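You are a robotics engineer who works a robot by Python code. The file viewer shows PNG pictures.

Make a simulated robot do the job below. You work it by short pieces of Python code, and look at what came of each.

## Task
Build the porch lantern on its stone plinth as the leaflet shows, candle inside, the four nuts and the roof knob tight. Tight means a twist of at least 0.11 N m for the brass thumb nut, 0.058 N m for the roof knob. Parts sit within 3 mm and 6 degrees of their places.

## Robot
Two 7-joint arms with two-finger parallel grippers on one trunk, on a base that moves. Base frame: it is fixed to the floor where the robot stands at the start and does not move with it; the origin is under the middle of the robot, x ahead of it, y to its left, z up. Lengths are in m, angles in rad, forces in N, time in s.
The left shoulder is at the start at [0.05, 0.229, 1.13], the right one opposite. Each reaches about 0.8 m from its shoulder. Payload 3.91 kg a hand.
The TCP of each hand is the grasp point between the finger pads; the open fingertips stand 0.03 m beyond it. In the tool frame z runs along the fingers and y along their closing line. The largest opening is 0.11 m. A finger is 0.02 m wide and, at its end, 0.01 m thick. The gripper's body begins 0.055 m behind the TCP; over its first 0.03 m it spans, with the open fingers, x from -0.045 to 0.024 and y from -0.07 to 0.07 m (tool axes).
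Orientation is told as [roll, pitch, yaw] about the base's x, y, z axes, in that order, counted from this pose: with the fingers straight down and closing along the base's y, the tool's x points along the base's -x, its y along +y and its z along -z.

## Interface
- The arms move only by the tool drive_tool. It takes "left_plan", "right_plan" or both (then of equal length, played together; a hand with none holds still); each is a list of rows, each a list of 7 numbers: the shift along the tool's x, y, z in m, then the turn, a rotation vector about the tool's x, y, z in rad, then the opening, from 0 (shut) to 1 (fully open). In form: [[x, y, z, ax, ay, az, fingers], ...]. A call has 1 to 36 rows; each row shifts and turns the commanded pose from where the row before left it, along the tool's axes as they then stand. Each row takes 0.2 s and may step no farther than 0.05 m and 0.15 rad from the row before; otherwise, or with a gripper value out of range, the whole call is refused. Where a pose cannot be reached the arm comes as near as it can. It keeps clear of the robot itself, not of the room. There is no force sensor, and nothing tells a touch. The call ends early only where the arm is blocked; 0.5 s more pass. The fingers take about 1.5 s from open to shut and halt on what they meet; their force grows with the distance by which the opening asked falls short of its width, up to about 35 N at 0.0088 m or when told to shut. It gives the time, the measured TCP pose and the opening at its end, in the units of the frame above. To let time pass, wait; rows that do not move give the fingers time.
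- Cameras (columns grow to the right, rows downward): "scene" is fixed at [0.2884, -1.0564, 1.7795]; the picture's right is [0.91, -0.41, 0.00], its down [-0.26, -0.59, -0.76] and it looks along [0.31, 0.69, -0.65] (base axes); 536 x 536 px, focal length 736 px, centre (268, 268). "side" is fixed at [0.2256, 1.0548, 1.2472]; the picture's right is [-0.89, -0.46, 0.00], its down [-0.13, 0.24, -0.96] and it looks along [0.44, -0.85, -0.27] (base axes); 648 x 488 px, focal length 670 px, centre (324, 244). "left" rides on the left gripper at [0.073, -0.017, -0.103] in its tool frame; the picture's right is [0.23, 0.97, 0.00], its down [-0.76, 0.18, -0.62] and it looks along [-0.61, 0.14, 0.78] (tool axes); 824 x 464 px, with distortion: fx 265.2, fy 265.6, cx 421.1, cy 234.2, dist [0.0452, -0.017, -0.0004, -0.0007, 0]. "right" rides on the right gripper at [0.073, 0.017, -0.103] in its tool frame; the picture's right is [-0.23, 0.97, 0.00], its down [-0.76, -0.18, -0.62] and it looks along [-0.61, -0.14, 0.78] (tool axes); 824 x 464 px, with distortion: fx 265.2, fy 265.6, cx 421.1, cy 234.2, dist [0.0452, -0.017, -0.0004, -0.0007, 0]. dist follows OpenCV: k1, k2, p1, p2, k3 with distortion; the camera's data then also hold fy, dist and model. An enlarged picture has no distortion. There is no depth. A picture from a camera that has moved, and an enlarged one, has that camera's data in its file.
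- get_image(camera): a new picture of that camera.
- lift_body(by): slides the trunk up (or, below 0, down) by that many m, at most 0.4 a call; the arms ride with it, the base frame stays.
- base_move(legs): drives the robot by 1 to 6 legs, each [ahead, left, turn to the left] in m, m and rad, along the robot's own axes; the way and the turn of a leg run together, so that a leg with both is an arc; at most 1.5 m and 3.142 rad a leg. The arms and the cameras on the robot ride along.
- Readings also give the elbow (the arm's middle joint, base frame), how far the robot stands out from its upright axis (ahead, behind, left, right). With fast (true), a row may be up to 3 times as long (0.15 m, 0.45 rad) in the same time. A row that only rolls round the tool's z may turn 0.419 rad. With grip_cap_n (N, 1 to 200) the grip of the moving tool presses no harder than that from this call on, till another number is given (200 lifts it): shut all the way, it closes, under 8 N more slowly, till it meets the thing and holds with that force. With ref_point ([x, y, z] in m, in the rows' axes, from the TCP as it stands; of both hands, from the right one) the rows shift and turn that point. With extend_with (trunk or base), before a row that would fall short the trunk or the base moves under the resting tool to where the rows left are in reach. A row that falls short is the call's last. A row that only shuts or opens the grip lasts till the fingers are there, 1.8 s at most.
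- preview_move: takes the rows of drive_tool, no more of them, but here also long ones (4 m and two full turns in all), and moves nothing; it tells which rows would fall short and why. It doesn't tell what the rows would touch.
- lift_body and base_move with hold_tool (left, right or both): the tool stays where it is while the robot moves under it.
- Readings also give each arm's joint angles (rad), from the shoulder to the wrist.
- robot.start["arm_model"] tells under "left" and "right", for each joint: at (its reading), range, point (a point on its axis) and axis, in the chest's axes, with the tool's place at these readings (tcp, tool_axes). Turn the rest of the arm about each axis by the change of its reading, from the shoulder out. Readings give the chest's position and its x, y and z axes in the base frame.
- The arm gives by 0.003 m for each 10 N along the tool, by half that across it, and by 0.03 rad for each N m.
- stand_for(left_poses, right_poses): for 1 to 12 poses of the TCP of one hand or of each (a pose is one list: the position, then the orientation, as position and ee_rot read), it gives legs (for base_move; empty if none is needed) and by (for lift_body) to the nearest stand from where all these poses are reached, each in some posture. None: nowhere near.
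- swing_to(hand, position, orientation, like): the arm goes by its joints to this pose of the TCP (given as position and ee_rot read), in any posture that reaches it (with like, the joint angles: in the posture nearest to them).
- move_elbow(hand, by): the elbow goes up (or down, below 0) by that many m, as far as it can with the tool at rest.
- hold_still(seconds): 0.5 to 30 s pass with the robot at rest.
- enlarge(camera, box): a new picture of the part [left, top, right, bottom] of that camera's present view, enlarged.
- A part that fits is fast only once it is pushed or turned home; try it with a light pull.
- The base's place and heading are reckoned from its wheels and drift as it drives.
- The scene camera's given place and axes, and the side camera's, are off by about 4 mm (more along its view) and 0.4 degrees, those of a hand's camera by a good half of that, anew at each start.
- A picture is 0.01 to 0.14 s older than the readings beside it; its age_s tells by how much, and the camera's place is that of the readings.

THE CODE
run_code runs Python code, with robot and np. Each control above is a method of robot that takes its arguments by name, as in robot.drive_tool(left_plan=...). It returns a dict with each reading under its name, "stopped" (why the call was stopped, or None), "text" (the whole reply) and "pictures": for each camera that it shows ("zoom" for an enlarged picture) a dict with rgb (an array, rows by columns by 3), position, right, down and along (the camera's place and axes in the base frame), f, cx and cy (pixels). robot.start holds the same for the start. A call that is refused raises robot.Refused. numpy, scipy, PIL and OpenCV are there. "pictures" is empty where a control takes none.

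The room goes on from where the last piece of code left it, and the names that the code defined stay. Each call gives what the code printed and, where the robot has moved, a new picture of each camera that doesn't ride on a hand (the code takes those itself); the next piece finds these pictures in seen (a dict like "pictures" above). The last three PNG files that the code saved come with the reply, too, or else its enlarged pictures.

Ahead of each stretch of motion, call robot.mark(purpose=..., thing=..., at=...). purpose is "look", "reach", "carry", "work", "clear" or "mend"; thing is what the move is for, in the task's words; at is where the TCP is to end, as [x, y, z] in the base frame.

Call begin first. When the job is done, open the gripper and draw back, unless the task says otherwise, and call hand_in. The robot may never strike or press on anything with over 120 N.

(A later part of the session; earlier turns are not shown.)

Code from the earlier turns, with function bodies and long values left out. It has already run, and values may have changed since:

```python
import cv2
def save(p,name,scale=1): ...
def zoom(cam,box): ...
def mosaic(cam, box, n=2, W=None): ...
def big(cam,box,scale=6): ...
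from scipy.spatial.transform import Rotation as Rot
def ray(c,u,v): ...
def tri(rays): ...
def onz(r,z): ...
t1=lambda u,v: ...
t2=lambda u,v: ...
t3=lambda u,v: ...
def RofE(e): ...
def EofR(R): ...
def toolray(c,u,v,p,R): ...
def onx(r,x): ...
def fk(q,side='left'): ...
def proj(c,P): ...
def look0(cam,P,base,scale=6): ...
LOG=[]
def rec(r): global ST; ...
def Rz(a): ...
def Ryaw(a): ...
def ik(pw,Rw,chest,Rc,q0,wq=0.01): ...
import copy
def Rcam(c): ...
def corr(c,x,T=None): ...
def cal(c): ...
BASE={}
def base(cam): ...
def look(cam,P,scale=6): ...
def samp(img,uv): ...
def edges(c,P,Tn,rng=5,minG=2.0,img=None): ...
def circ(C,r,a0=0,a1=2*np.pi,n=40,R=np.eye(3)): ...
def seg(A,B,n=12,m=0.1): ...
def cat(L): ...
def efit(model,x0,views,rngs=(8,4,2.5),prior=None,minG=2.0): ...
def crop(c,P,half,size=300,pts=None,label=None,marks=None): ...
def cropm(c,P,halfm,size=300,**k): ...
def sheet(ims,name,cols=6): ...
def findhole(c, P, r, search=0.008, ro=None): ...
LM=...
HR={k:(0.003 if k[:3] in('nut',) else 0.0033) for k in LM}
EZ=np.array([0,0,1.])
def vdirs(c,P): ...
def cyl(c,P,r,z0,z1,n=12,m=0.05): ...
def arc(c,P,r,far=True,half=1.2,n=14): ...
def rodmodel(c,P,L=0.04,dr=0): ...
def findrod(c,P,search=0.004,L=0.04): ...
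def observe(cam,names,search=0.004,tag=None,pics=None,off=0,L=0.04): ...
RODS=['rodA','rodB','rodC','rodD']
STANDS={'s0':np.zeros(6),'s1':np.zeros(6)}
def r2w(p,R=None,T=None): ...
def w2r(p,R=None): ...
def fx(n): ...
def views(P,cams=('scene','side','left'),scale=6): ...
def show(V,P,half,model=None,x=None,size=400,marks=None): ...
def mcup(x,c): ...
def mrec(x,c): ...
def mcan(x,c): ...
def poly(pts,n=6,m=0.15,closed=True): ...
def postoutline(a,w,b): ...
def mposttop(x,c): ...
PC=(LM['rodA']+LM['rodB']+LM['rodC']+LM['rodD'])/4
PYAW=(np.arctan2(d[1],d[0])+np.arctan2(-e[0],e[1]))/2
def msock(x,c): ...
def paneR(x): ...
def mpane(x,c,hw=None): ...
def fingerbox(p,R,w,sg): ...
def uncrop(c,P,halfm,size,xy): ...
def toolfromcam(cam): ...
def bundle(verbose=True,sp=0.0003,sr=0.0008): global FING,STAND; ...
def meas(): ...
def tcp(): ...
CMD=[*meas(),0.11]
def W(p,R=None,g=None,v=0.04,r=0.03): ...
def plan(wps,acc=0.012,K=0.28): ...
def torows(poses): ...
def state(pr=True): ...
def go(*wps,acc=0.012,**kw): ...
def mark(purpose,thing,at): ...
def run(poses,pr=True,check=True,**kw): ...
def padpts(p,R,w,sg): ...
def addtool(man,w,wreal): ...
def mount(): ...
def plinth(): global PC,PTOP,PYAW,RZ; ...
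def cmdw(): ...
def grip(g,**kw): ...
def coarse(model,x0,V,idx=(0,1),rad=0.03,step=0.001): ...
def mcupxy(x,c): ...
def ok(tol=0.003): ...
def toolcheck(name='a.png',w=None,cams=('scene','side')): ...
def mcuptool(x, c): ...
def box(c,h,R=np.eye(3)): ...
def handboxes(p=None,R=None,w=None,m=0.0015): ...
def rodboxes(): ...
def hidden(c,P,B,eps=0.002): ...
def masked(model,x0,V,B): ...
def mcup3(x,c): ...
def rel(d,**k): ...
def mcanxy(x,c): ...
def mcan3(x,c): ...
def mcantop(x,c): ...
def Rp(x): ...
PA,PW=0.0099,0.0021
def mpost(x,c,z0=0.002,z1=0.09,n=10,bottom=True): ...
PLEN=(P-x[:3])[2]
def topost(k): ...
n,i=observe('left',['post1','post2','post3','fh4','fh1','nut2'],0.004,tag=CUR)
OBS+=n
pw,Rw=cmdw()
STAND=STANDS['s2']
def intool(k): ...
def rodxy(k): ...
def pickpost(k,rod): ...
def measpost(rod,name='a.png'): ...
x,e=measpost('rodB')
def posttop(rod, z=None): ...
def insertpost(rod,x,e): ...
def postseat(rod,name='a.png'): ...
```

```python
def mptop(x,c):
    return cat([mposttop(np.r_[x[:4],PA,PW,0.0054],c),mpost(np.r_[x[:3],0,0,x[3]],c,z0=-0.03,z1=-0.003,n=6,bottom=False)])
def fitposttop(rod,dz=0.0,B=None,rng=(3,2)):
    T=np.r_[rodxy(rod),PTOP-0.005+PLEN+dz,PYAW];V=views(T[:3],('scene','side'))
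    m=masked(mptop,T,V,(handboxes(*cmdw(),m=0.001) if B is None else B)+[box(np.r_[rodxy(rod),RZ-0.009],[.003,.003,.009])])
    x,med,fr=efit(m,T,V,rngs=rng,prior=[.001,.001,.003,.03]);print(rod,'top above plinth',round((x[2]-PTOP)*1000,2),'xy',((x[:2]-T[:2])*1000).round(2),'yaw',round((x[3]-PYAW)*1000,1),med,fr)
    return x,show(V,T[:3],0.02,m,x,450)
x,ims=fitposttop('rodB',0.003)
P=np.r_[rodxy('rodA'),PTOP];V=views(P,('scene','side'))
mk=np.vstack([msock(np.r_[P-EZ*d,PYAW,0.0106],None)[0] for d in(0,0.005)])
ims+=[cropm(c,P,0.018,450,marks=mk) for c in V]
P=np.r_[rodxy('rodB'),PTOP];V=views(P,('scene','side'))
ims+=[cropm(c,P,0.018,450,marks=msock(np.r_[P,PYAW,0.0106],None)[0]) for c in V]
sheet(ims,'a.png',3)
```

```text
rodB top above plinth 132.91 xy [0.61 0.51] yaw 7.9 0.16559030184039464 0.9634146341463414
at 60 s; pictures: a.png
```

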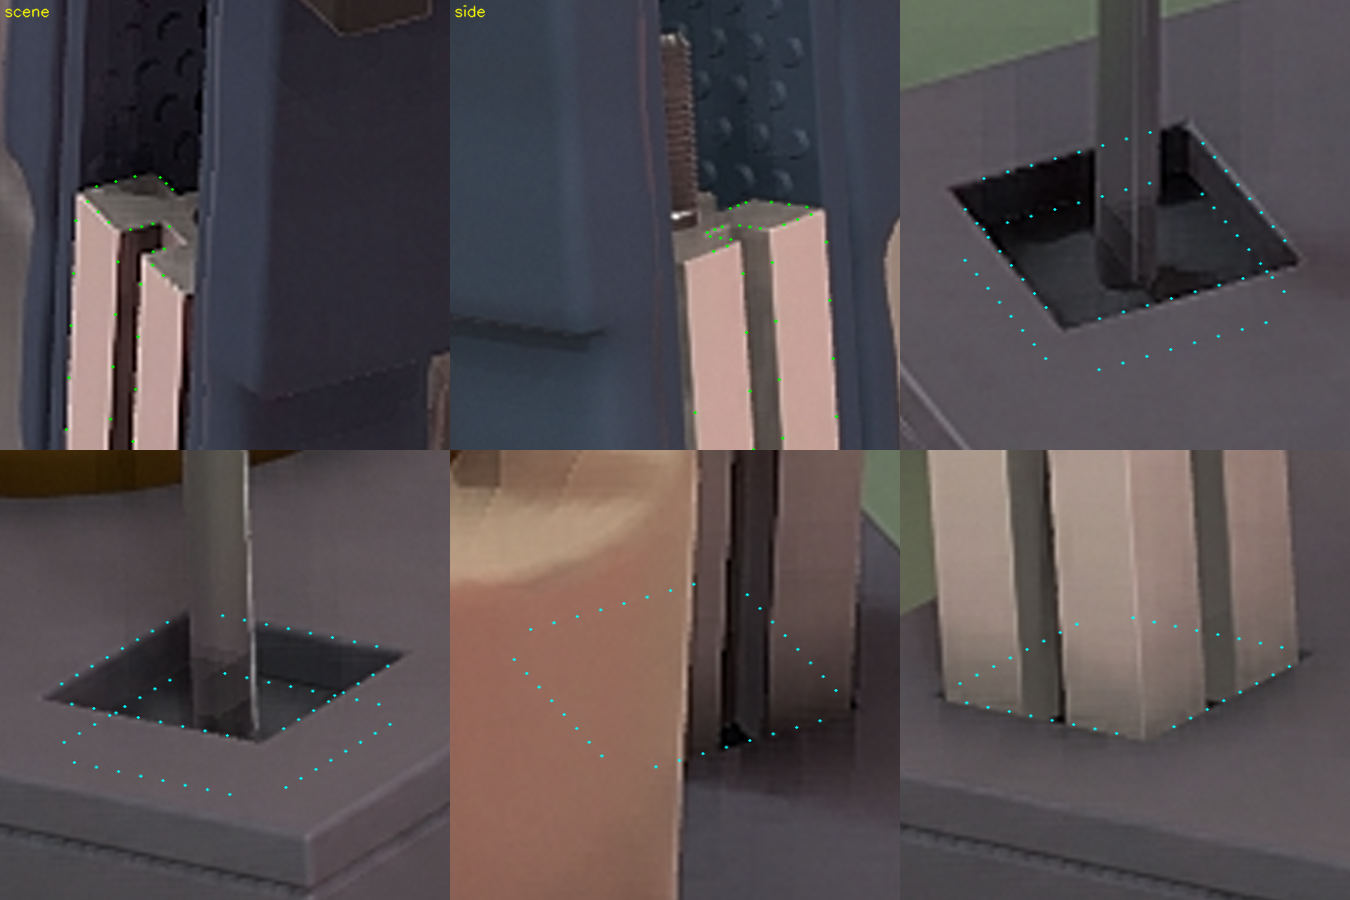

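```python
toolcheck('a.png')
p,R=tcp();P=np.r_[rodxy('rodB'),0.9418]+(p-cmdw()[0])*[1,1,0]
c=cal(look('left',P,4))
x,med,fr=efit(lambda x,c:mposttop(np.r_[x,PA,PW,0.0054],c),np.r_[P,PYAW],[c],rngs=(20,10,5,3));print(x,R.T@(x[:3]-p),med,fr)
prev=BASE[('left',len(LOG)-2)]['rgb'];now=base('left')['rgb']
im=np.hstack([cv2.resize(a[170:290,360:480],None,fx=5,fy=5,interpolation=cv2.INTER_CUBIC) for a in(prev,now)])
sheet([im[:,:600],im[:,600:],cropm(c,P,0.02,600,pts=mposttop(np.r_[x,PA,PW,0.0054],c)[0])],'b.png')
print(ST['text'])
```

```text
[0.9704 0.1689 0.9403 0.0258] [-0.0001  0.0001 -0.0014] 0.43352829309862806 0.8392857142857143
clock: 60.4
left_position: [0.9585, 0.191, 0.9388]
left_ee_rot: [-0.004, 0.001, 0.051]
left_grip_width: 0.0199
left_joint angles: [1.154, 1.545, -1.534, 0.979, -1.356, 1.25, -2.92]
left_elbow: [0.6752, 0.2184, 1.2185]
right_position: [0.3446, -0.516, 1.1866]
right_ee_rot: [0.002, -0.001, -0.773]
right_grip_width: 0.1102
right_joint angles: [1.593, 0.932, -1.066, 2.101, -1.274, 2.009, -1.902]
right_elbow: [0.0976, -0.6196, 1.2432]
left joints allow a turn about the tool's z of: [0.0, -5.76]
trunk travel left (down, up): [-0.45, 0.053]
robot x, y, heading: [0.2454, -0.1135, -0.768]
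stands out: [0.399, 0.295, 0.771, 0.537]
chest position: [0.2438, -0.1117, 1.2286]
chest axes: [[0.717, -0.697, 0.0], [0.697, 0.717, 0.0004], [-0.0003, -0.0003, 1.0]]
at 60 s; pictures: a.png, b.png
```

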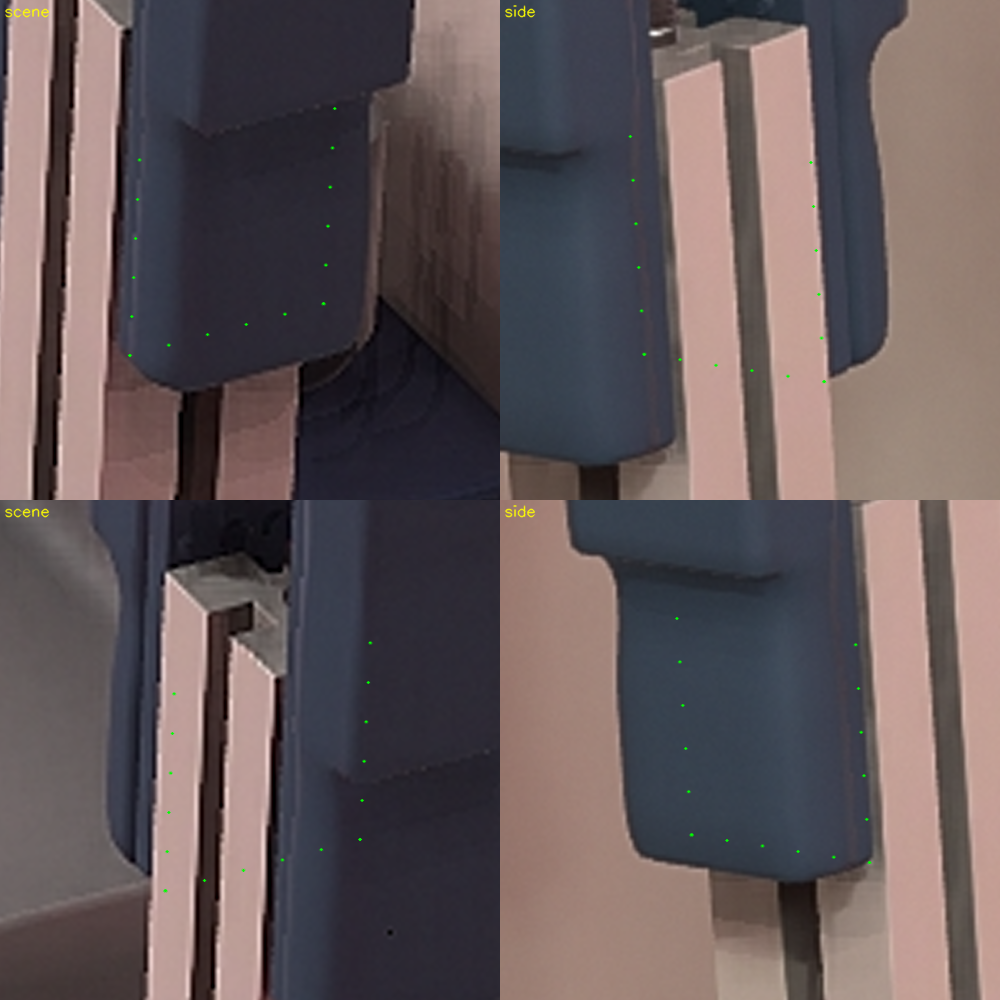

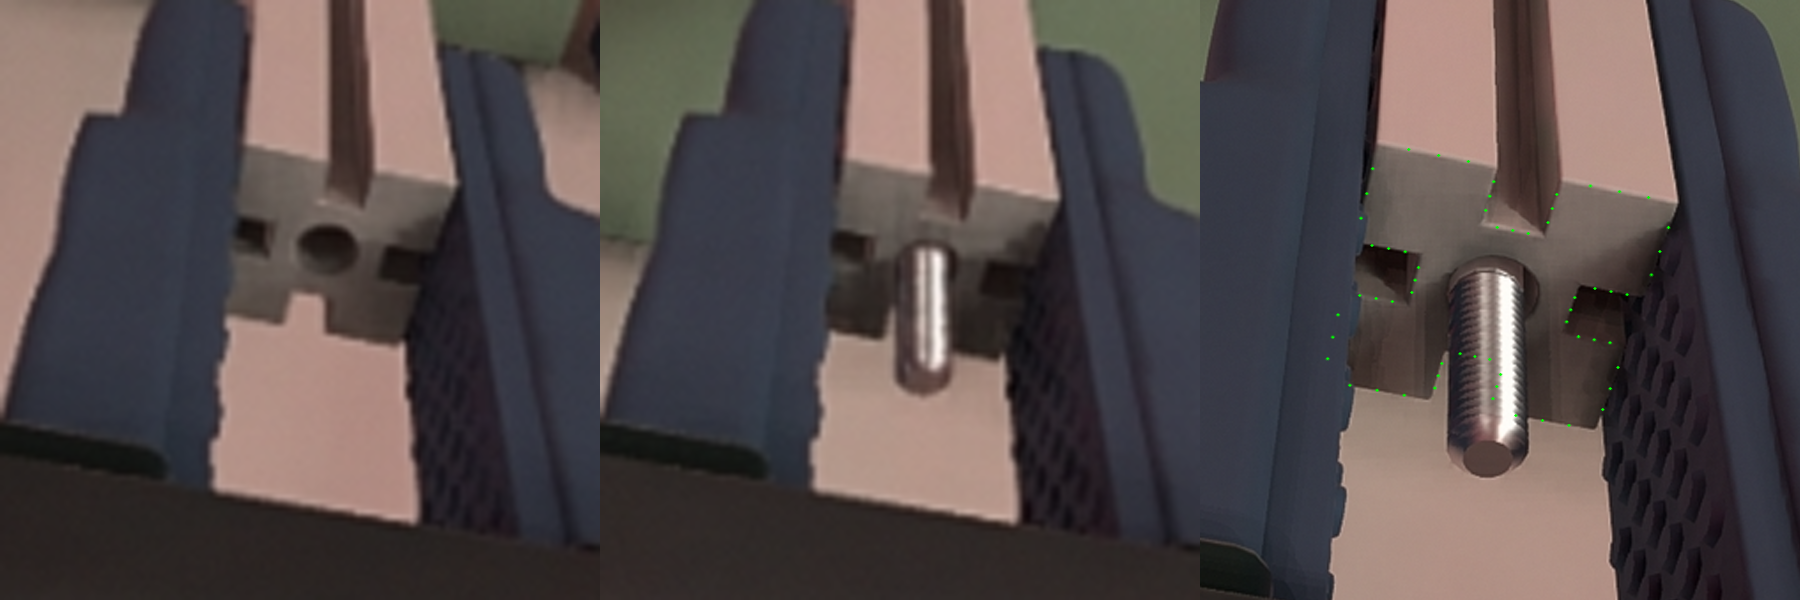

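```python
mark('work','corner post',cmdw()[0]-EZ*0.0038)
go(rel([-0.0004,-0.0003,-0.0038],v=0.002))
x,ims=fitposttop('rodB',0.001,rng=(6,3,2));sheet(ims,'a.png')
```

```text
t 61.2 tcp [0.9697 0.1698 0.9359] rpy [-0.0048 -0.0028  0.0241] | off cmd mm [1.19 1.74 1.  ] mrad [-5.5 -2.8 -3.3] rd [ 0.4 -1.6  1.1] grip 0.0199 q [ 1.15  1.54 -1.54  0.98 -1.35  1.24 -2.92] chest z 1.2286
rodB top above plinth 130.05 xy [0.58 0.51] yaw 9.3 0.17781234100307552 0.9634146341463414
at 61 s; pictures: scene, side, a.png
```

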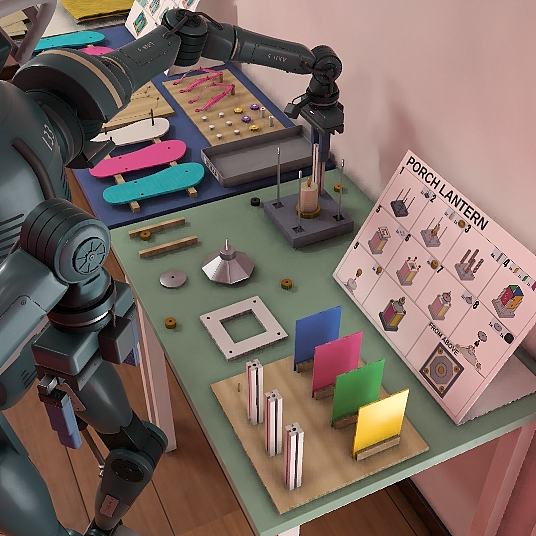

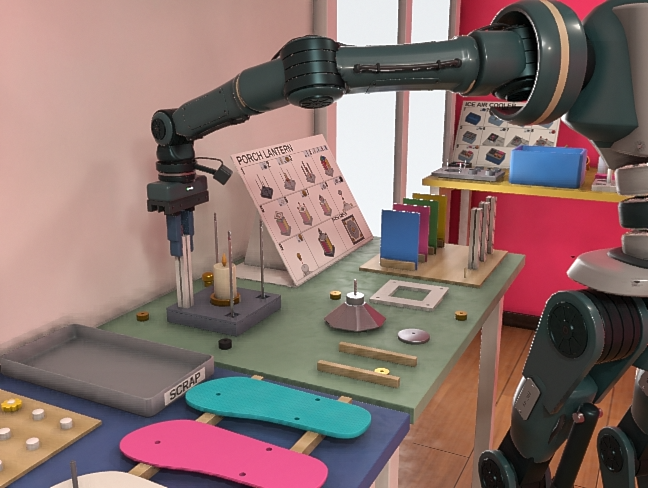

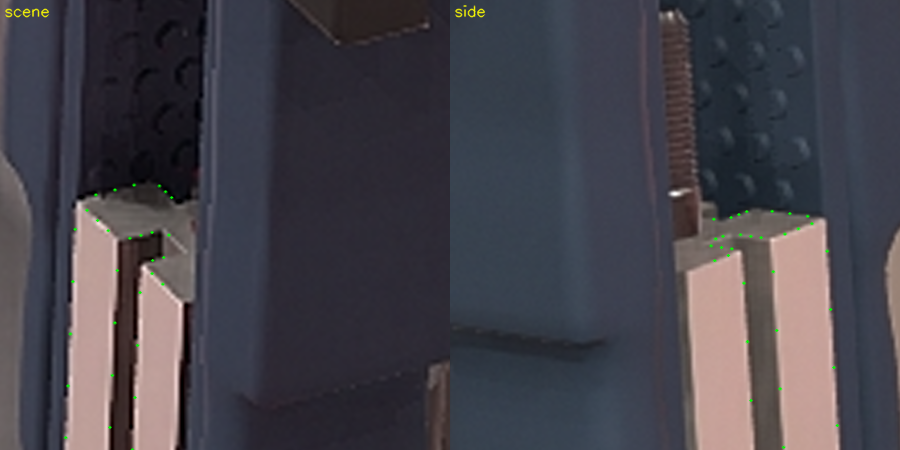

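```python
def topost(k):
    P=LM[k];p0=cmdw()[0];mark('clear','corner post',[p0[0],p0[1],1.01])
    grip(0.036)
    mark('reach','corner post',P)
    go(W([p0[0],p0[1],1.025],g=0.04,r=0.025),W([P[0]+0.03,P[1]+0.05,1.02],0.021,g=0.048,r=0.05),W([P[0],P[1],P[2]+0.06],r=0.02),W([P[0],P[1],P[2]+0.036],v=0.02));ok(0.006)
def rodcheck(ks=RODS):
    out={}
    for k in ks:
        rs=[]
        for cam in('scene','side'):
            c=cal(look(cam,LM[k]-EZ*0.01));C_,r,med,fr,pts=findrod(c,LM[k],0.0006,0.0);rs.append(ray(c,*proj(c,C_)[0]))
        out[k]=((tri(rs)[0]-LM[k])*1000).round(2)
    print('rod tips moved by',out)
topost('post2')
rodcheck();x,ims=fitposttop('rodB',0.0003,B=[])
pickpost('post2','rodD')
x,e=measpost('rodD')
```

```text
t 61.9 tcp [0.9706 0.1687 0.9344] rpy [-0.004   0.0001  0.0241] | off cmd mm [ 2.15  0.58 -0.51] mrad [-4.8  0.2 -3.2] rd [-1.6  0.5 -0.4] grip 0.0356 q [ 1.14  1.54 -1.54  0.98 -1.35  1.24 -2.92] chest z 1.2285
t 66.9 tcp [ 0.5887 -0.3444  0.9589] rpy [0.0055 0.0021 0.0226] | off cmd mm [1.75 2.13 0.01] mrad [5.4 2.2 1.6] rd [-0.3 -0.2  0.6] grip 0.0471 q [ 1.31  0.54 -1.52  1.88 -1.8   1.56 -0.98] chest z 1.2278
rod tips moved by {'rodA': array([-0.28,  0.72,  0.35]), 'rodB': array([ 0.05, -0.02, -0.02]), 'rodC': array([ 0.01,  0.01, -0.02]), 'rodD': array([ 0.08, -0.04, -0.05])}
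rodB top above plinth 129.9 xy [ 0.44 -0.1 ] yaw 10.2 0.178293889830852 0.9583333333333334
post from tool [ -1.4601  -2.1149 -36.    ] 0.0030026947715741793 1.0
t 68.0 tcp [ 0.5871 -0.3481  0.9234] rpy [0.0046 0.0036 0.0212] | off cmd mm [1.58 0.59 0.48] mrad [4.5 3.7 0.1] rd [-0.4  0.3 -0.1] grip 0.0471 q [ 1.25  0.52 -1.56  1.83 -1.87  1.5  -1.  ] chest z 1.2279
post from tool [-0.4959  1.332   0.    ] 0.0029955172562929934 1.0
t 69.3 tcp [ 0.5856 -0.3474  0.9241] rpy [0.0007 0.0056 0.0213] | off cmd mm [0.12 1.33 1.27] mrad [0.6 5.6 0.3] rd [ 1.2 -0.5 -0.5] grip 0.0195 q [ 1.25  0.52 -1.56  1.83 -1.87  1.5  -1.  ] chest z 1.2279
t 74.0 tcp [0.9731 0.0708 1.0974] rpy [-0.0014 -0.0027  0.0225] | off cmd mm [ 2.68  1.86 -0.61] mrad [-1.4 -2.7  1.9] rd [-0.4 -0.3 -0.3] grip 0.0195 q [ 1.39  1.47 -1.17  1.16 -1.68  1.76 -2.64] chest z 1.2325
foot-tip mm [2.71 2.25 3.22] tilt mrad [ 1.9 -4.8] yaw err -2.1 0.1501817426011949 0.9895470383275261
at 74 s; pictures: scene, side, a.png
```

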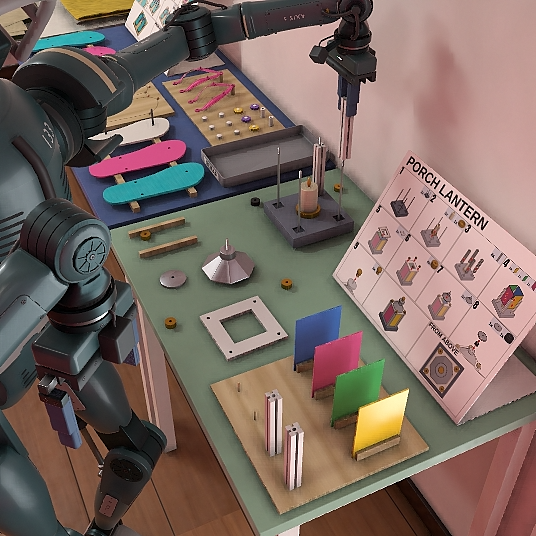

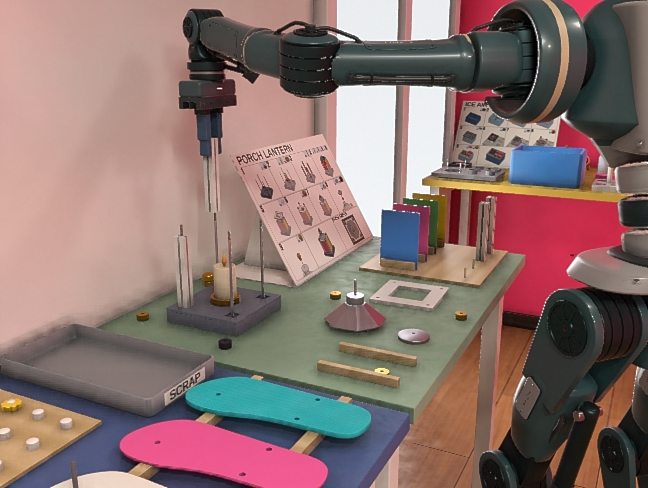

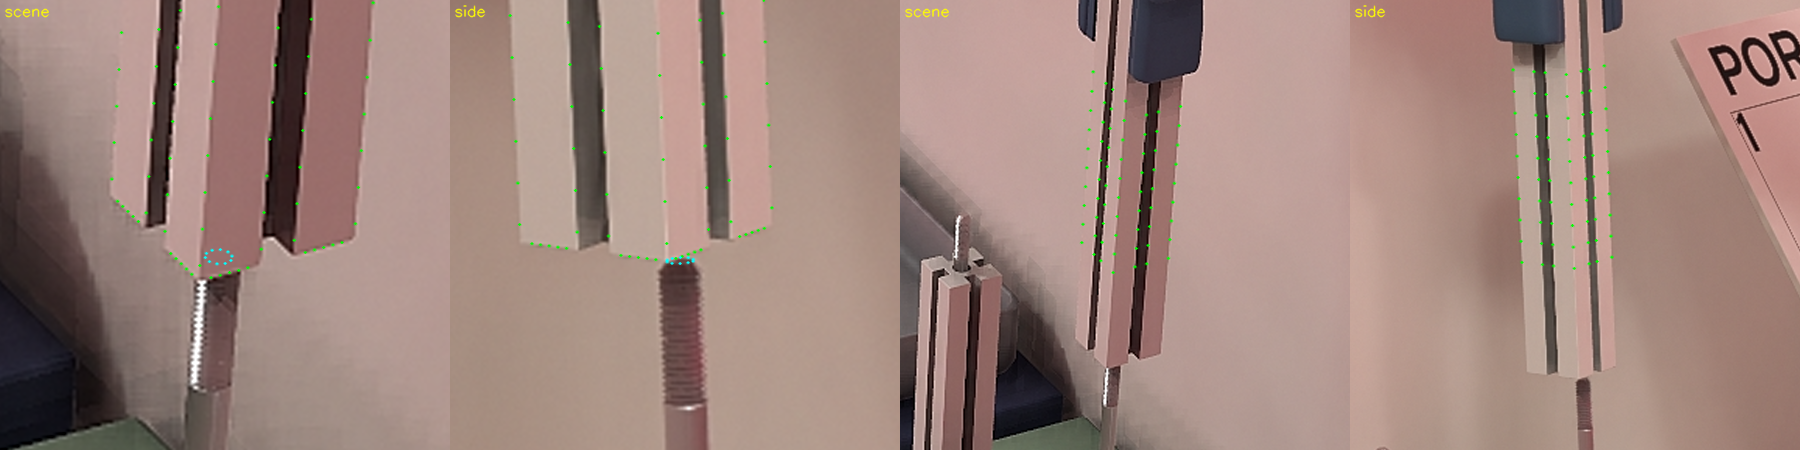

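```python
def posttarget(rod,x):
    p,R=cmdw();Rn=Rot.from_rotvec([-x[3],-x[4],np.clip(PYAW-x[5],-0.02,0.02)]).as_matrix()
    foot=x[:3];return np.r_[rodxy(rod),foot[2]]+Rn@(p-foot),Rn@R
def insertpost(rod,x,e):
    for it in range(3):
        if np.linalg.norm(e[:2])<0.0009: break
        top,Rn=posttarget(rod,x);go(W(top-EZ*max(e[2]-0.0018,0),Rn,v=0.004),acc=0.004);x,e=measpost(rod)
    else: raise RuntimeError('not aligned')
    top,Rn=posttarget(rod,x)
    go(W(top-EZ*(e[2]+0.008),Rn,v=0.004),acc=0.004)
    B0=np.r_[rodxy(rod),RZ-0.008,0,0,PYAW];Vb=views(B0[:3]+EZ*0.012,('scene','side'))
    m=lambda y,c:mpost(y,c,z1=0.035,n=8)
    y,med,fr=efit(m,B0,Vb,rngs=(5,3,2));print('foot after entry',((y[:3]-B0[:3])*1000).round(2),(y[3:5]*1000).round(1),med,fr)
    if abs(y[2]-B0[2])>0.002 or fr<0.7:
        sheet(show(Vb,B0[:3],0.025,m,y,450),'a.png');raise RuntimeError('not on')
    p=cmdw()[0]-np.r_[y[:2]-B0[:2],0]*0.7;D=y[2]-(PTOP-0.005)+0.0012
    go(W(p-EZ*(D-0.012),v=0.016,r=0.004),W(p-EZ*D,v=0.004),acc=0.006)
    x,ims=fitposttop(rod,0.001,rng=(8,4,2));sheet(ims,'b.png');return x[2]-PTOP
h=insertpost('rodD',x,e)
```

```text
t 74.8 tcp [0.9706 0.0674 1.0962] rpy [0.0033 0.0058 0.0241] | off cmd mm [ 2.19  0.48 -0.35] mrad [5.1 1.1 1.4] rd [-0.4  0.1  0.4] grip 0.0195 q [ 1.38  1.47 -1.17  1.17 -1.68  1.77 -2.63] chest z 1.2325
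foot-tip mm [-0.52  0.18  1.83] tilt mrad [5.8 3.2] yaw err -0.0 0.15172126676904188 1.0
t 75.9 tcp [0.97   0.068  1.0854] rpy [-0.0095  0.002   0.0229] | off cmd mm [ 1.5   0.51 -1.36] mrad [-1.8  0.2  0.3] rd [0.1 1.9 1.4] grip 0.0195 q [ 1.36  1.48 -1.18  1.18 -1.65  1.73 -2.63] chest z 1.2325
foot after entry [-0.47 -0.73  0.14] [-7.1 -1.7] 0.2019807820137402 1.0
t 79.0 tcp [0.9697 0.0672 0.9367] rpy [-0.0051  0.0015  0.0235] | off cmd mm [ 0.86 -0.82 -1.31] mrad [ 2.6 -0.3  0.8] rd [-0.2  0.6  1.2] grip 0.0195 q [ 1.05  1.44 -1.33  1.12 -1.51  1.3  -2.65] chest z 1.2325
rodD top above plinth 130.99 xy [-0.27  0.03] yaw 4.9 0.14933799294794103 0.9846153846153847
at 79 s; pictures: scene, side, a.png, b.png
```

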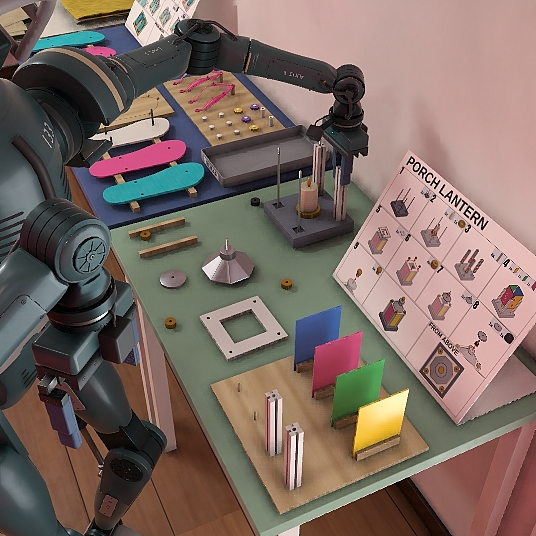

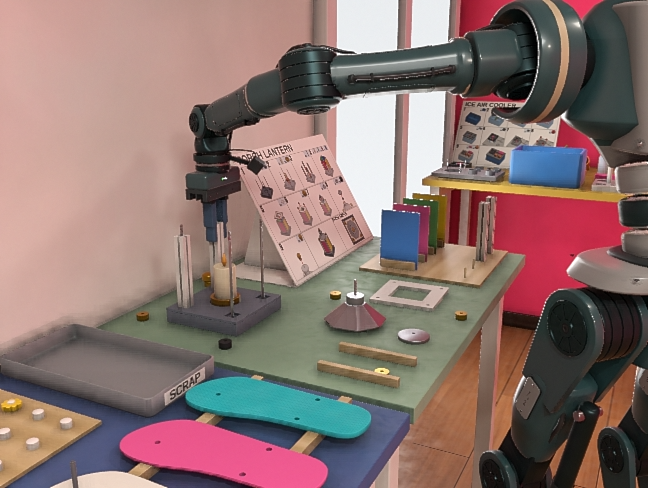

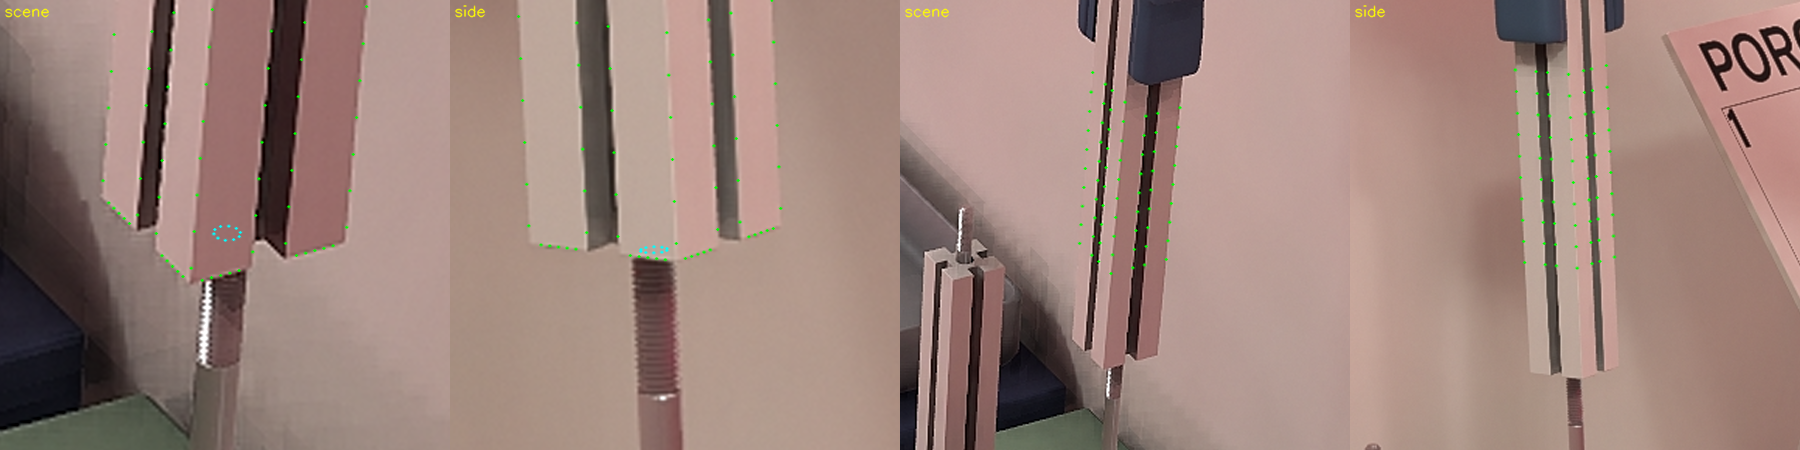

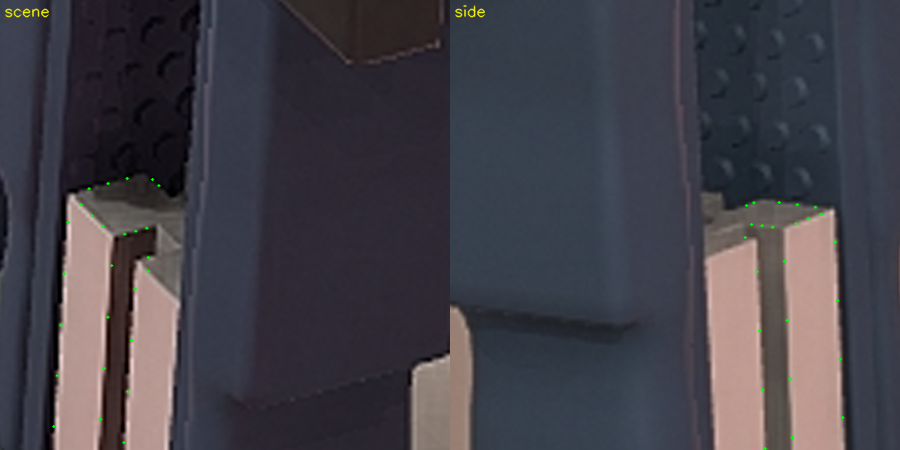

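```python
def posttarget(rod,x):
    p,R=cmdw();t=np.where(abs(x[3:5])>0.004,x[3:5]*0.5,0);Rn=Rot.from_rotvec([-t[0],-t[1],np.clip(PYAW-x[5],-0.02,0.02)*0.6]).as_matrix()
    foot=x[:3];return np.r_[rodxy(rod),foot[2]]+Rn@(p-foot),Rn@R
def reanchor(d): CMD[0]=CMD[0]+Rot.from_rotvec(STAND[3:]).as_matrix().T@np.array(d)
reanchor([0.001,0.0005,0])
topost('post3')
x,ims=fitposttop('rodD',0.0003,B=[]);assert x[2]-PTOP<0.1305
pickpost('post3','rodA')
x,e=measpost('rodA')
```

```text
t 79.8 tcp [0.9684 0.0669 0.9362] rpy [-0.0057  0.0051  0.0213] | off cmd mm [-1.37 -1.62 -1.78] mrad [ 2.   3.3 -1.4] rd [0.9 0.8 0.8] grip 0.0355 q [ 1.05  1.44 -1.33  1.12 -1.51  1.3  -2.65] chest z 1.2325
t 84.6 tcp [ 0.5891 -0.416   0.9583] rpy [0.0011 0.0026 0.0207] | off cmd mm [ 0.74 -1.48 -0.6 ] mrad [ 1.   2.7 -0.3] rd [-0.   0.6 -0.4] grip 0.0479 q [ 1.26  0.33 -1.43  1.58 -1.86  1.61 -1.1 ] chest z 1.2323
rodD top above plinth 129.86 xy [ 0.39 -0.24] yaw 9.5 0.22246889500703185 0.9365079365079365
post from tool [ -0.945   0.741 -36.   ] 0.003065071599181675 0.975
t 85.7 tcp [ 0.5895 -0.4136  0.9234] rpy [0.0011 0.0007 0.0177] | off cmd mm [2.11 0.16 0.54] mrad [ 1.1  0.8 -3.3] rd [-1.9 -1.3 -0.9] grip 0.0479 q [ 1.21  0.32 -1.47  1.54 -1.91  1.54 -1.12] chest z 1.2323
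post from tool [-1.0874 -0.7417  0.    ] 0.0030495618731568508 0.975
t 87.1 tcp [ 0.5897 -0.4142  0.9243] rpy [-0.0005  0.0014  0.0186] | off cmd mm [ 2.31 -0.45  1.46] mrad [-0.5  1.4 -2.4] rd [-1.5 -0.2 -1.6] grip 0.0198 q [ 1.21  0.33 -1.47  1.55 -1.92  1.54 -1.11] chest z 1.2323
t 91.8 tcp [0.8697 0.1681 1.0978] rpy [0.0015 0.0019 0.0187] | off cmd mm [ 0.26  1.05 -0.21] mrad [ 1.4  1.9 -1.9] rd [-0.8  0.2  0.8] grip 0.0198 q [ 1.33  1.95 -1.25  1.59 -1.48  1.66 -2.66] chest z 1.23
foot-tip mm [0.25 1.49 5.19] tilt mrad [-0.2 -0.5] yaw err -0.6 0.14970203229822776 0.9826989619377162
at 92 s; pictures: scene, side, a.png
```

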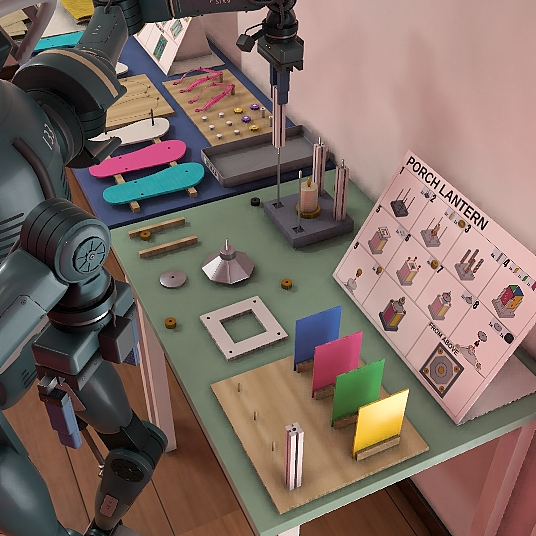

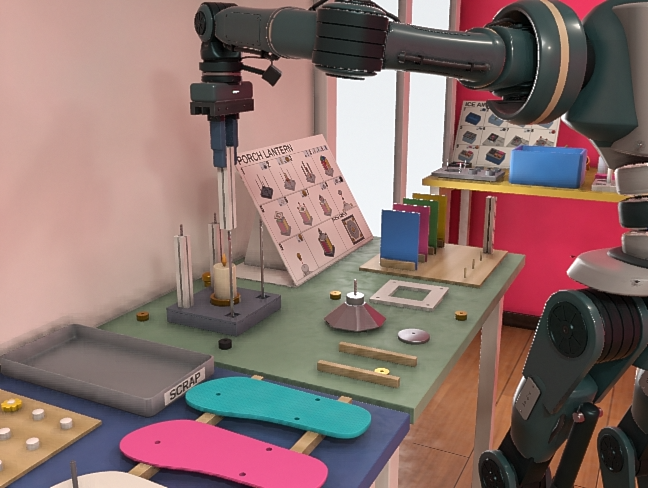

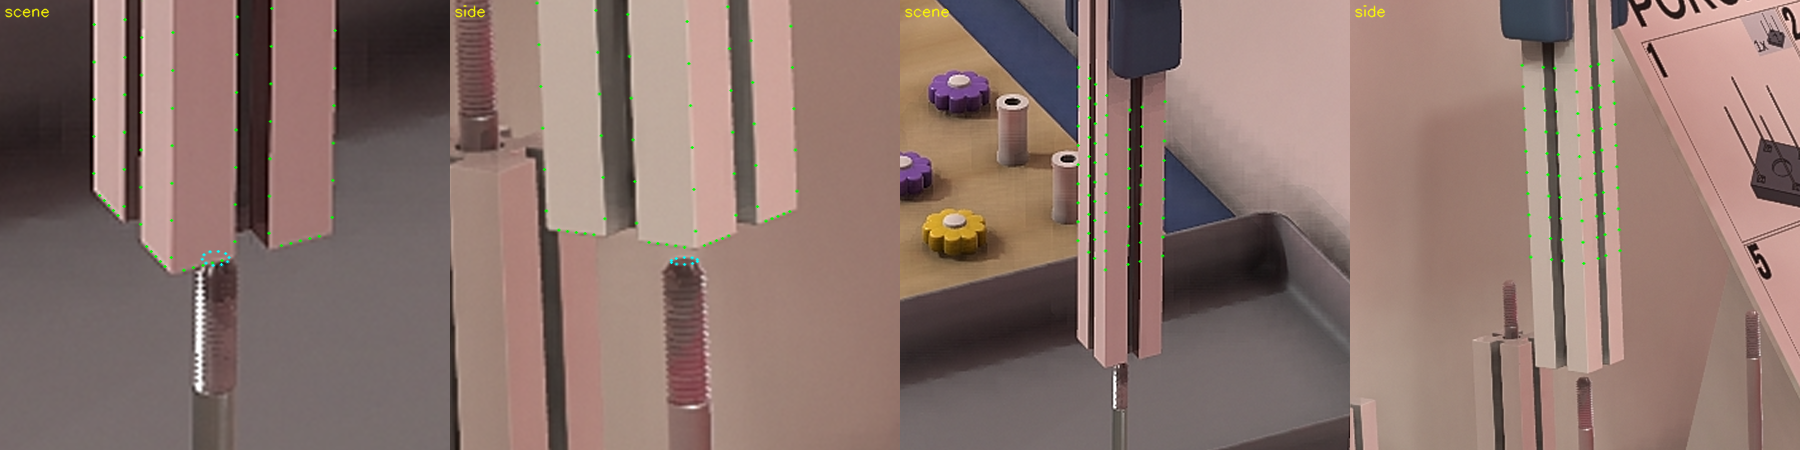

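```python
h=insertpost('rodA',x,e)
```

```text
t 92.5 tcp [0.8692 0.1653 1.0946] rpy [0.0014 0.0037 0.0189] | off cmd mm [ 0.03 -0.24  0.05] mrad [ 1.4  3.7 -2.1] rd [-0.5  0.5 -0.6] grip 0.0198 q [ 1.33  1.95 -1.26  1.6  -1.48  1.65 -2.66] chest z 1.23
foot-tip mm [-0.33 -0.6   1.11] tilt mrad [ 0.8 -0. ] yaw err -3.0 0.17406788275110638 0.9826388888888888
t 93.6 tcp [0.8707 0.1658 1.0839] rpy [0.0021 0.0023 0.0198] | off cmd mm [ 1.24 -0.36 -1.52] mrad [ 2.   2.3 -3.1] rd [ 0.2  0.3 -0.4] grip 0.0198 q [ 1.32  1.95 -1.29  1.6  -1.48  1.62 -2.66] chest z 1.23
foot after entry [ 0.66 -0.61 -1.23] [4.  1.3] 0.17357294286459865 0.993421052631579
t 96.7 tcp [0.87   0.1666 0.9364] rpy [0.0018 0.0004 0.0203] | off cmd mm [ 1.    0.04 -1.73] mrad [ 1.8  0.5 -2.5] rd [-0.9  0.1  1.6] grip 0.0198 q [ 1.29  1.86 -1.74  1.55 -1.48  1.14 -2.66] chest z 1.2353
rodA top above plinth 132.48 xy [ 0.17 -0.47] yaw 0.4 0.1890058434623902 1.0
at 97 s; pictures: scene, side, a.png, b.png
```

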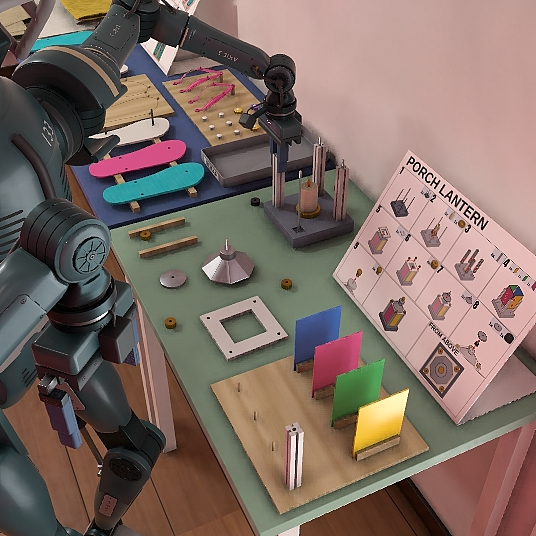

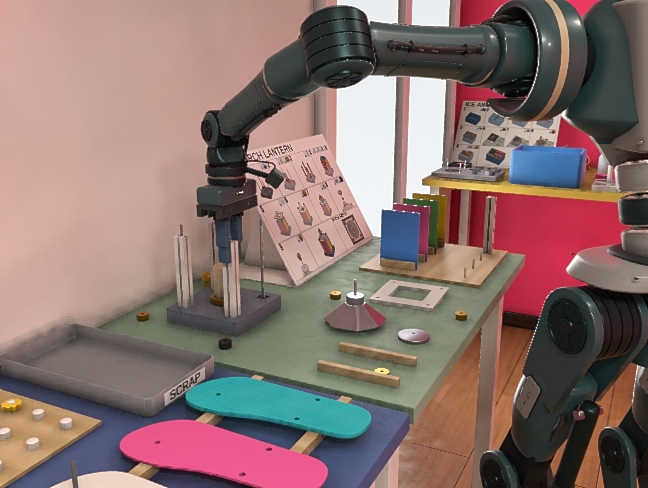

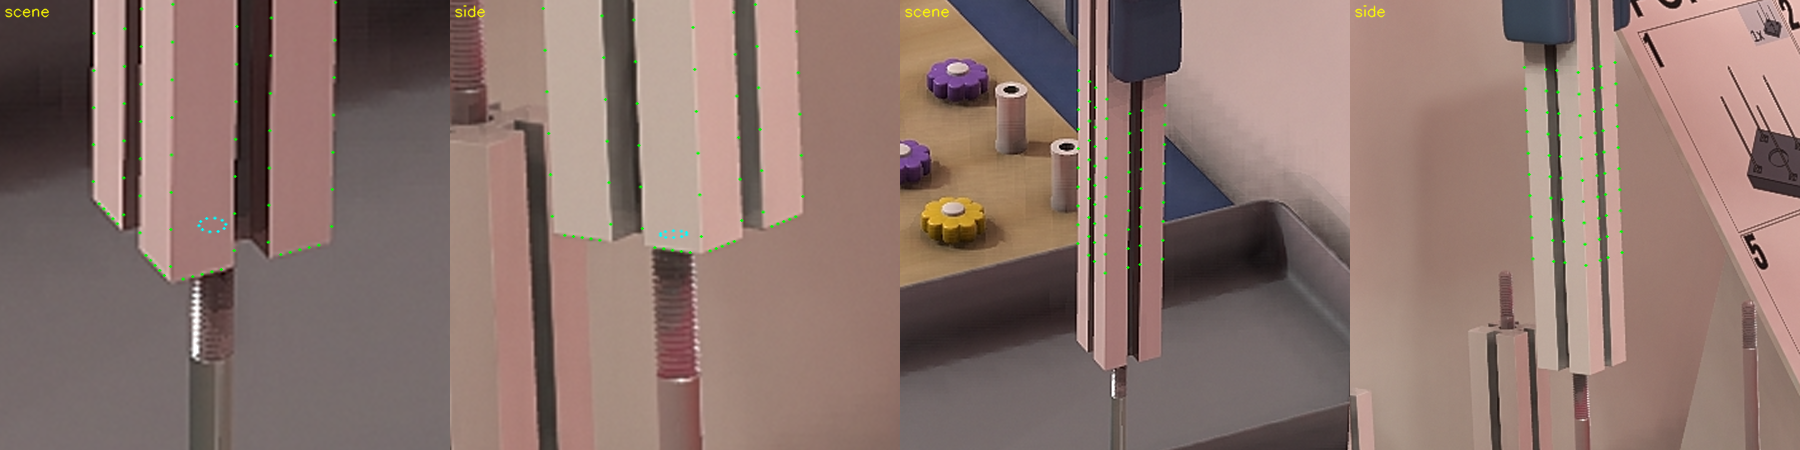

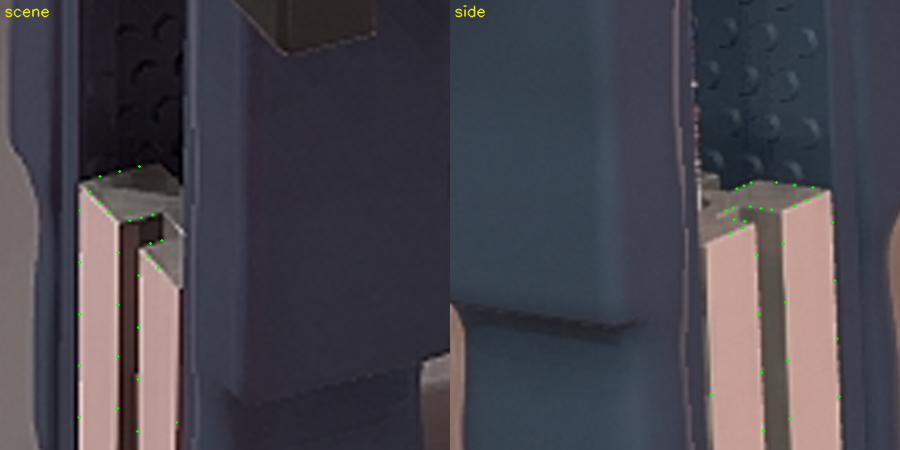

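```python
def presshome(rod,h):
    if h>0.1312:
        mark('work','corner post',cmdw()[0]-EZ*(h-0.1295))
        go(rel([0,0,-(h-0.1295)],v=0.002))
        x,ims=fitposttop(rod,0.0005,rng=(6,3,2));assert x[2]-PTOP<0.1315
presshome('rodA',h)
topost('post4')
x,ims=fitposttop('rodA',0.0003,B=[]);assert x[2]-PTOP<0.1305
pickpost('post4','rodC')
x,e=measpost('rodC')
```

```text
t 97.3 tcp [0.8703 0.1655 0.935 ] rpy [0.0016 0.0026 0.0183] | off cmd mm [ 1.28 -1.05 -0.11] mrad [ 1.5  2.7 -4.5] rd [0.5 1.6 1.2] grip 0.0198 q [ 1.29  1.85 -1.74  1.54 -1.47  1.14 -2.66] chest z 1.2354
rodA top above plinth 130.08 xy [ 0.56 -0.47] yaw -1.0 0.21277396555417072 0.987012987012987
t 98.0 tcp [0.8709 0.1654 0.9334] rpy [0.0014 0.0042 0.0194] | off cmd mm [ 1.89 -1.11 -1.73] mrad [ 1.3  4.2 -3.4] rd [-0.1 -0.  -0.3] grip 0.0358 q [ 1.29  1.85 -1.74  1.54 -1.47  1.13 -2.66] chest z 1.2353
t 103.3 tcp [ 0.592  -0.4826  0.9595] rpy [-0.0006  0.0023  0.0191] | off cmd mm [ 2.26 -0.14  0.6 ] mrad [-0.7  2.3 -1.9] rd [-0.9 -1.1 -0.4] grip 0.0479 q [ 1.36  0.13 -1.52  1.23 -1.78  1.52 -1.22] chest z 1.2305
rodA top above plinth 129.87 xy [-0.2  -0.15] yaw 0.1 0.37421820690689156 0.8104575163398693
post from tool [ -2.1104  -0.1155 -36.    ] 0.0030489834162359735 1.0
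t 104.3 tcp [ 0.588  -0.4827  0.9222] rpy [-0.0003  0.0023  0.0171] | off cmd mm [ 0.4  -0.12 -0.7 ] mrad [-0.4  2.3 -3.9] rd [-0.3 -0.5  0.2] grip 0.0479 q [ 1.3   0.11 -1.55  1.2  -1.82  1.46 -1.23] chest z 1.2305
post from tool [ 1.6446 -0.1849  0.    ] 0.0030622151677306263 0.925
t 106.0 tcp [ 0.5881 -0.4827  0.9221] rpy [-0.0006  0.0019  0.0172] | off cmd mm [ 0.54 -0.15 -0.77] mrad [-0.7  1.9 -3.8] rd [-0.3 -0.4  0.3] grip 0.0199 q [ 1.3   0.11 -1.55  1.2  -1.82  1.46 -1.23] chest z 1.2305
t 110.7 tcp [0.8702 0.067  1.0984] rpy [-0.003   0.0013  0.0184] | off cmd mm [ 1.82 -0.11  0.48] mrad [-3.   1.2 -2.2] rd [-1.7  0.   0.6] grip 0.0199 q [ 1.44  1.77 -1.29  1.71 -1.52  1.72 -2.38] chest z 1.2305
foot-tip mm [0.53 0.31 5.32] tilt mrad [-3.3  0.1] yaw err 0.2 0.17073363666112745 0.9825783972125436
at 111 s; pictures: scene, side, a.png
```

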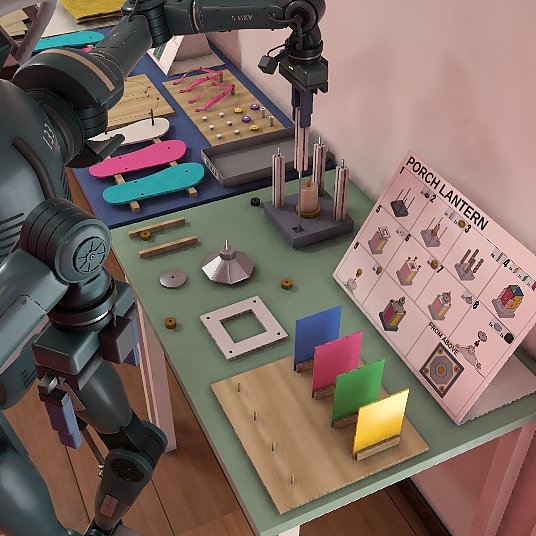

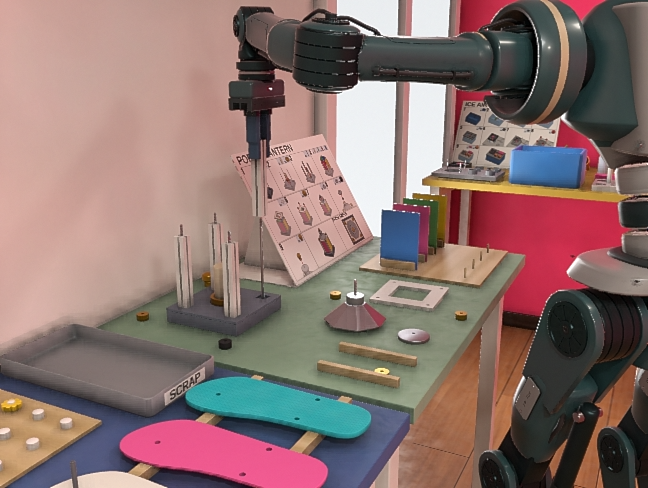

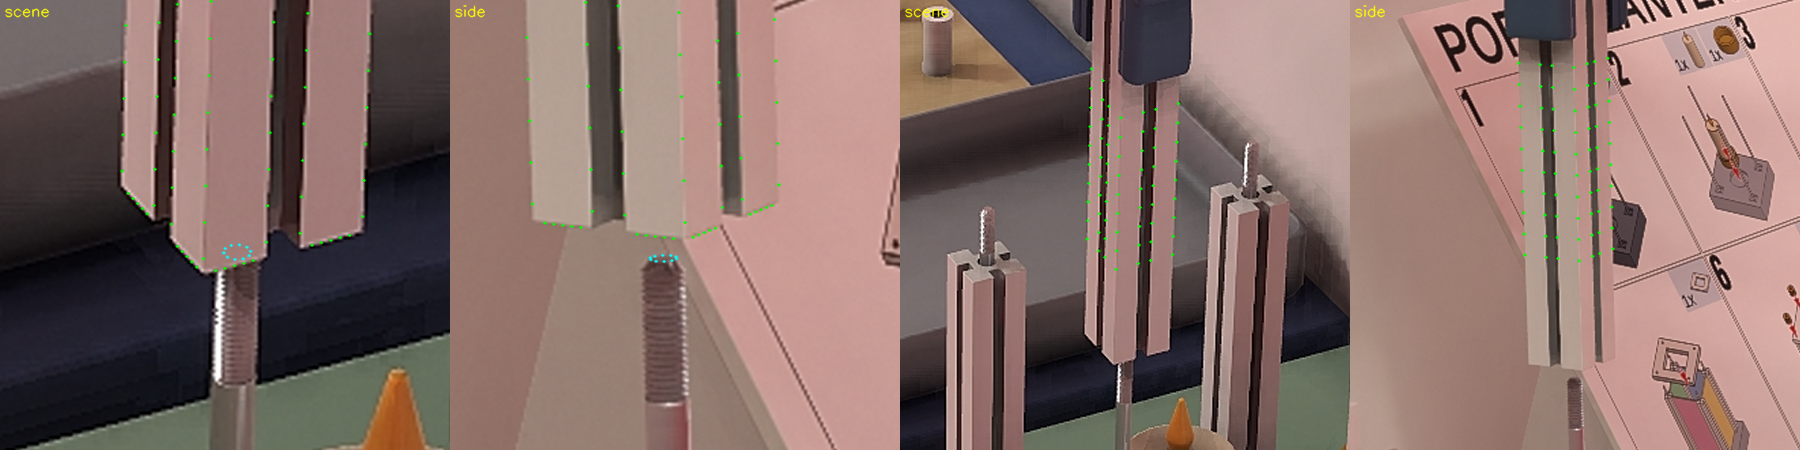

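```python
def posttarget(rod,x):
    p,R=cmdw();t=np.where(abs(x[3:5])>0.004,x[3:5]*0.5,0);Rn=Rot.from_rotvec([-t[0],-t[1],np.clip(PYAW-x[5],-0.02,0.02)*0.6]).as_matrix()
    foot=x[:3];d=rodxy(rod)-foot[:2];n=np.linalg.norm(d);d=d*max(0.55,1-0.0006/max(n,1e-9))
    return np.r_[foot[:2]+d,foot[2]]+Rn@(p-foot),Rn@R
h=insertpost('rodC',x,e)
presshome('rodC',h)
PT={};ims=[]
for k in ['rodA','rodB','rodD']: PT[k],i=fitposttop(k,0.0003);ims+=i
sheet(ims,'a.png',4)
```

```text
t 112.0 tcp [0.8696 0.0662 1.0859] rpy [-0.0029  0.0022  0.0185] | off cmd mm [ 1.49 -0.71  1.22] mrad [-3.   2.2 -2. ] rd [ 0.6  0.9 -0.2] grip 0.0199 q [ 1.42  1.77 -1.31  1.71 -1.52  1.68 -2.37] chest z 1.2305
foot after entry [ 0.22 -0.38  0.06] [-1.4  1.1] 0.18001935713425865 0.9867549668874173
t 115.1 tcp [0.8683 0.065  0.9387] rpy [0.     0.0014 0.0192] | off cmd mm [ 0.37 -2.2   2.7 ] mrad [-0.   1.4 -1.4] rd [ 1.5  1.6 -1.5] grip 0.0199 q [ 1.2   1.71 -1.58  1.67 -1.55  1.19 -2.37] chest z 1.2306
rodC top above plinth 130.0 xy [ 0.06 -0.41] yaw 0.7 0.16910445021700998 0.9803921568627451
rodA top above plinth 129.9 xy [-0.2  -0.17] yaw 0.6 0.1955476504168855 0.976878612716763
rodB top above plinth 129.82 xy [ 0.59 -0.29] yaw 12.3 0.23150710139337807 0.9595959595959596
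rodD top above plinth 129.89 xy [ 0.39 -0.29] yaw 6.1 0.21327624728368882 0.9157894736842105
at 115 s; pictures: scene, side, b.png, a.png
```

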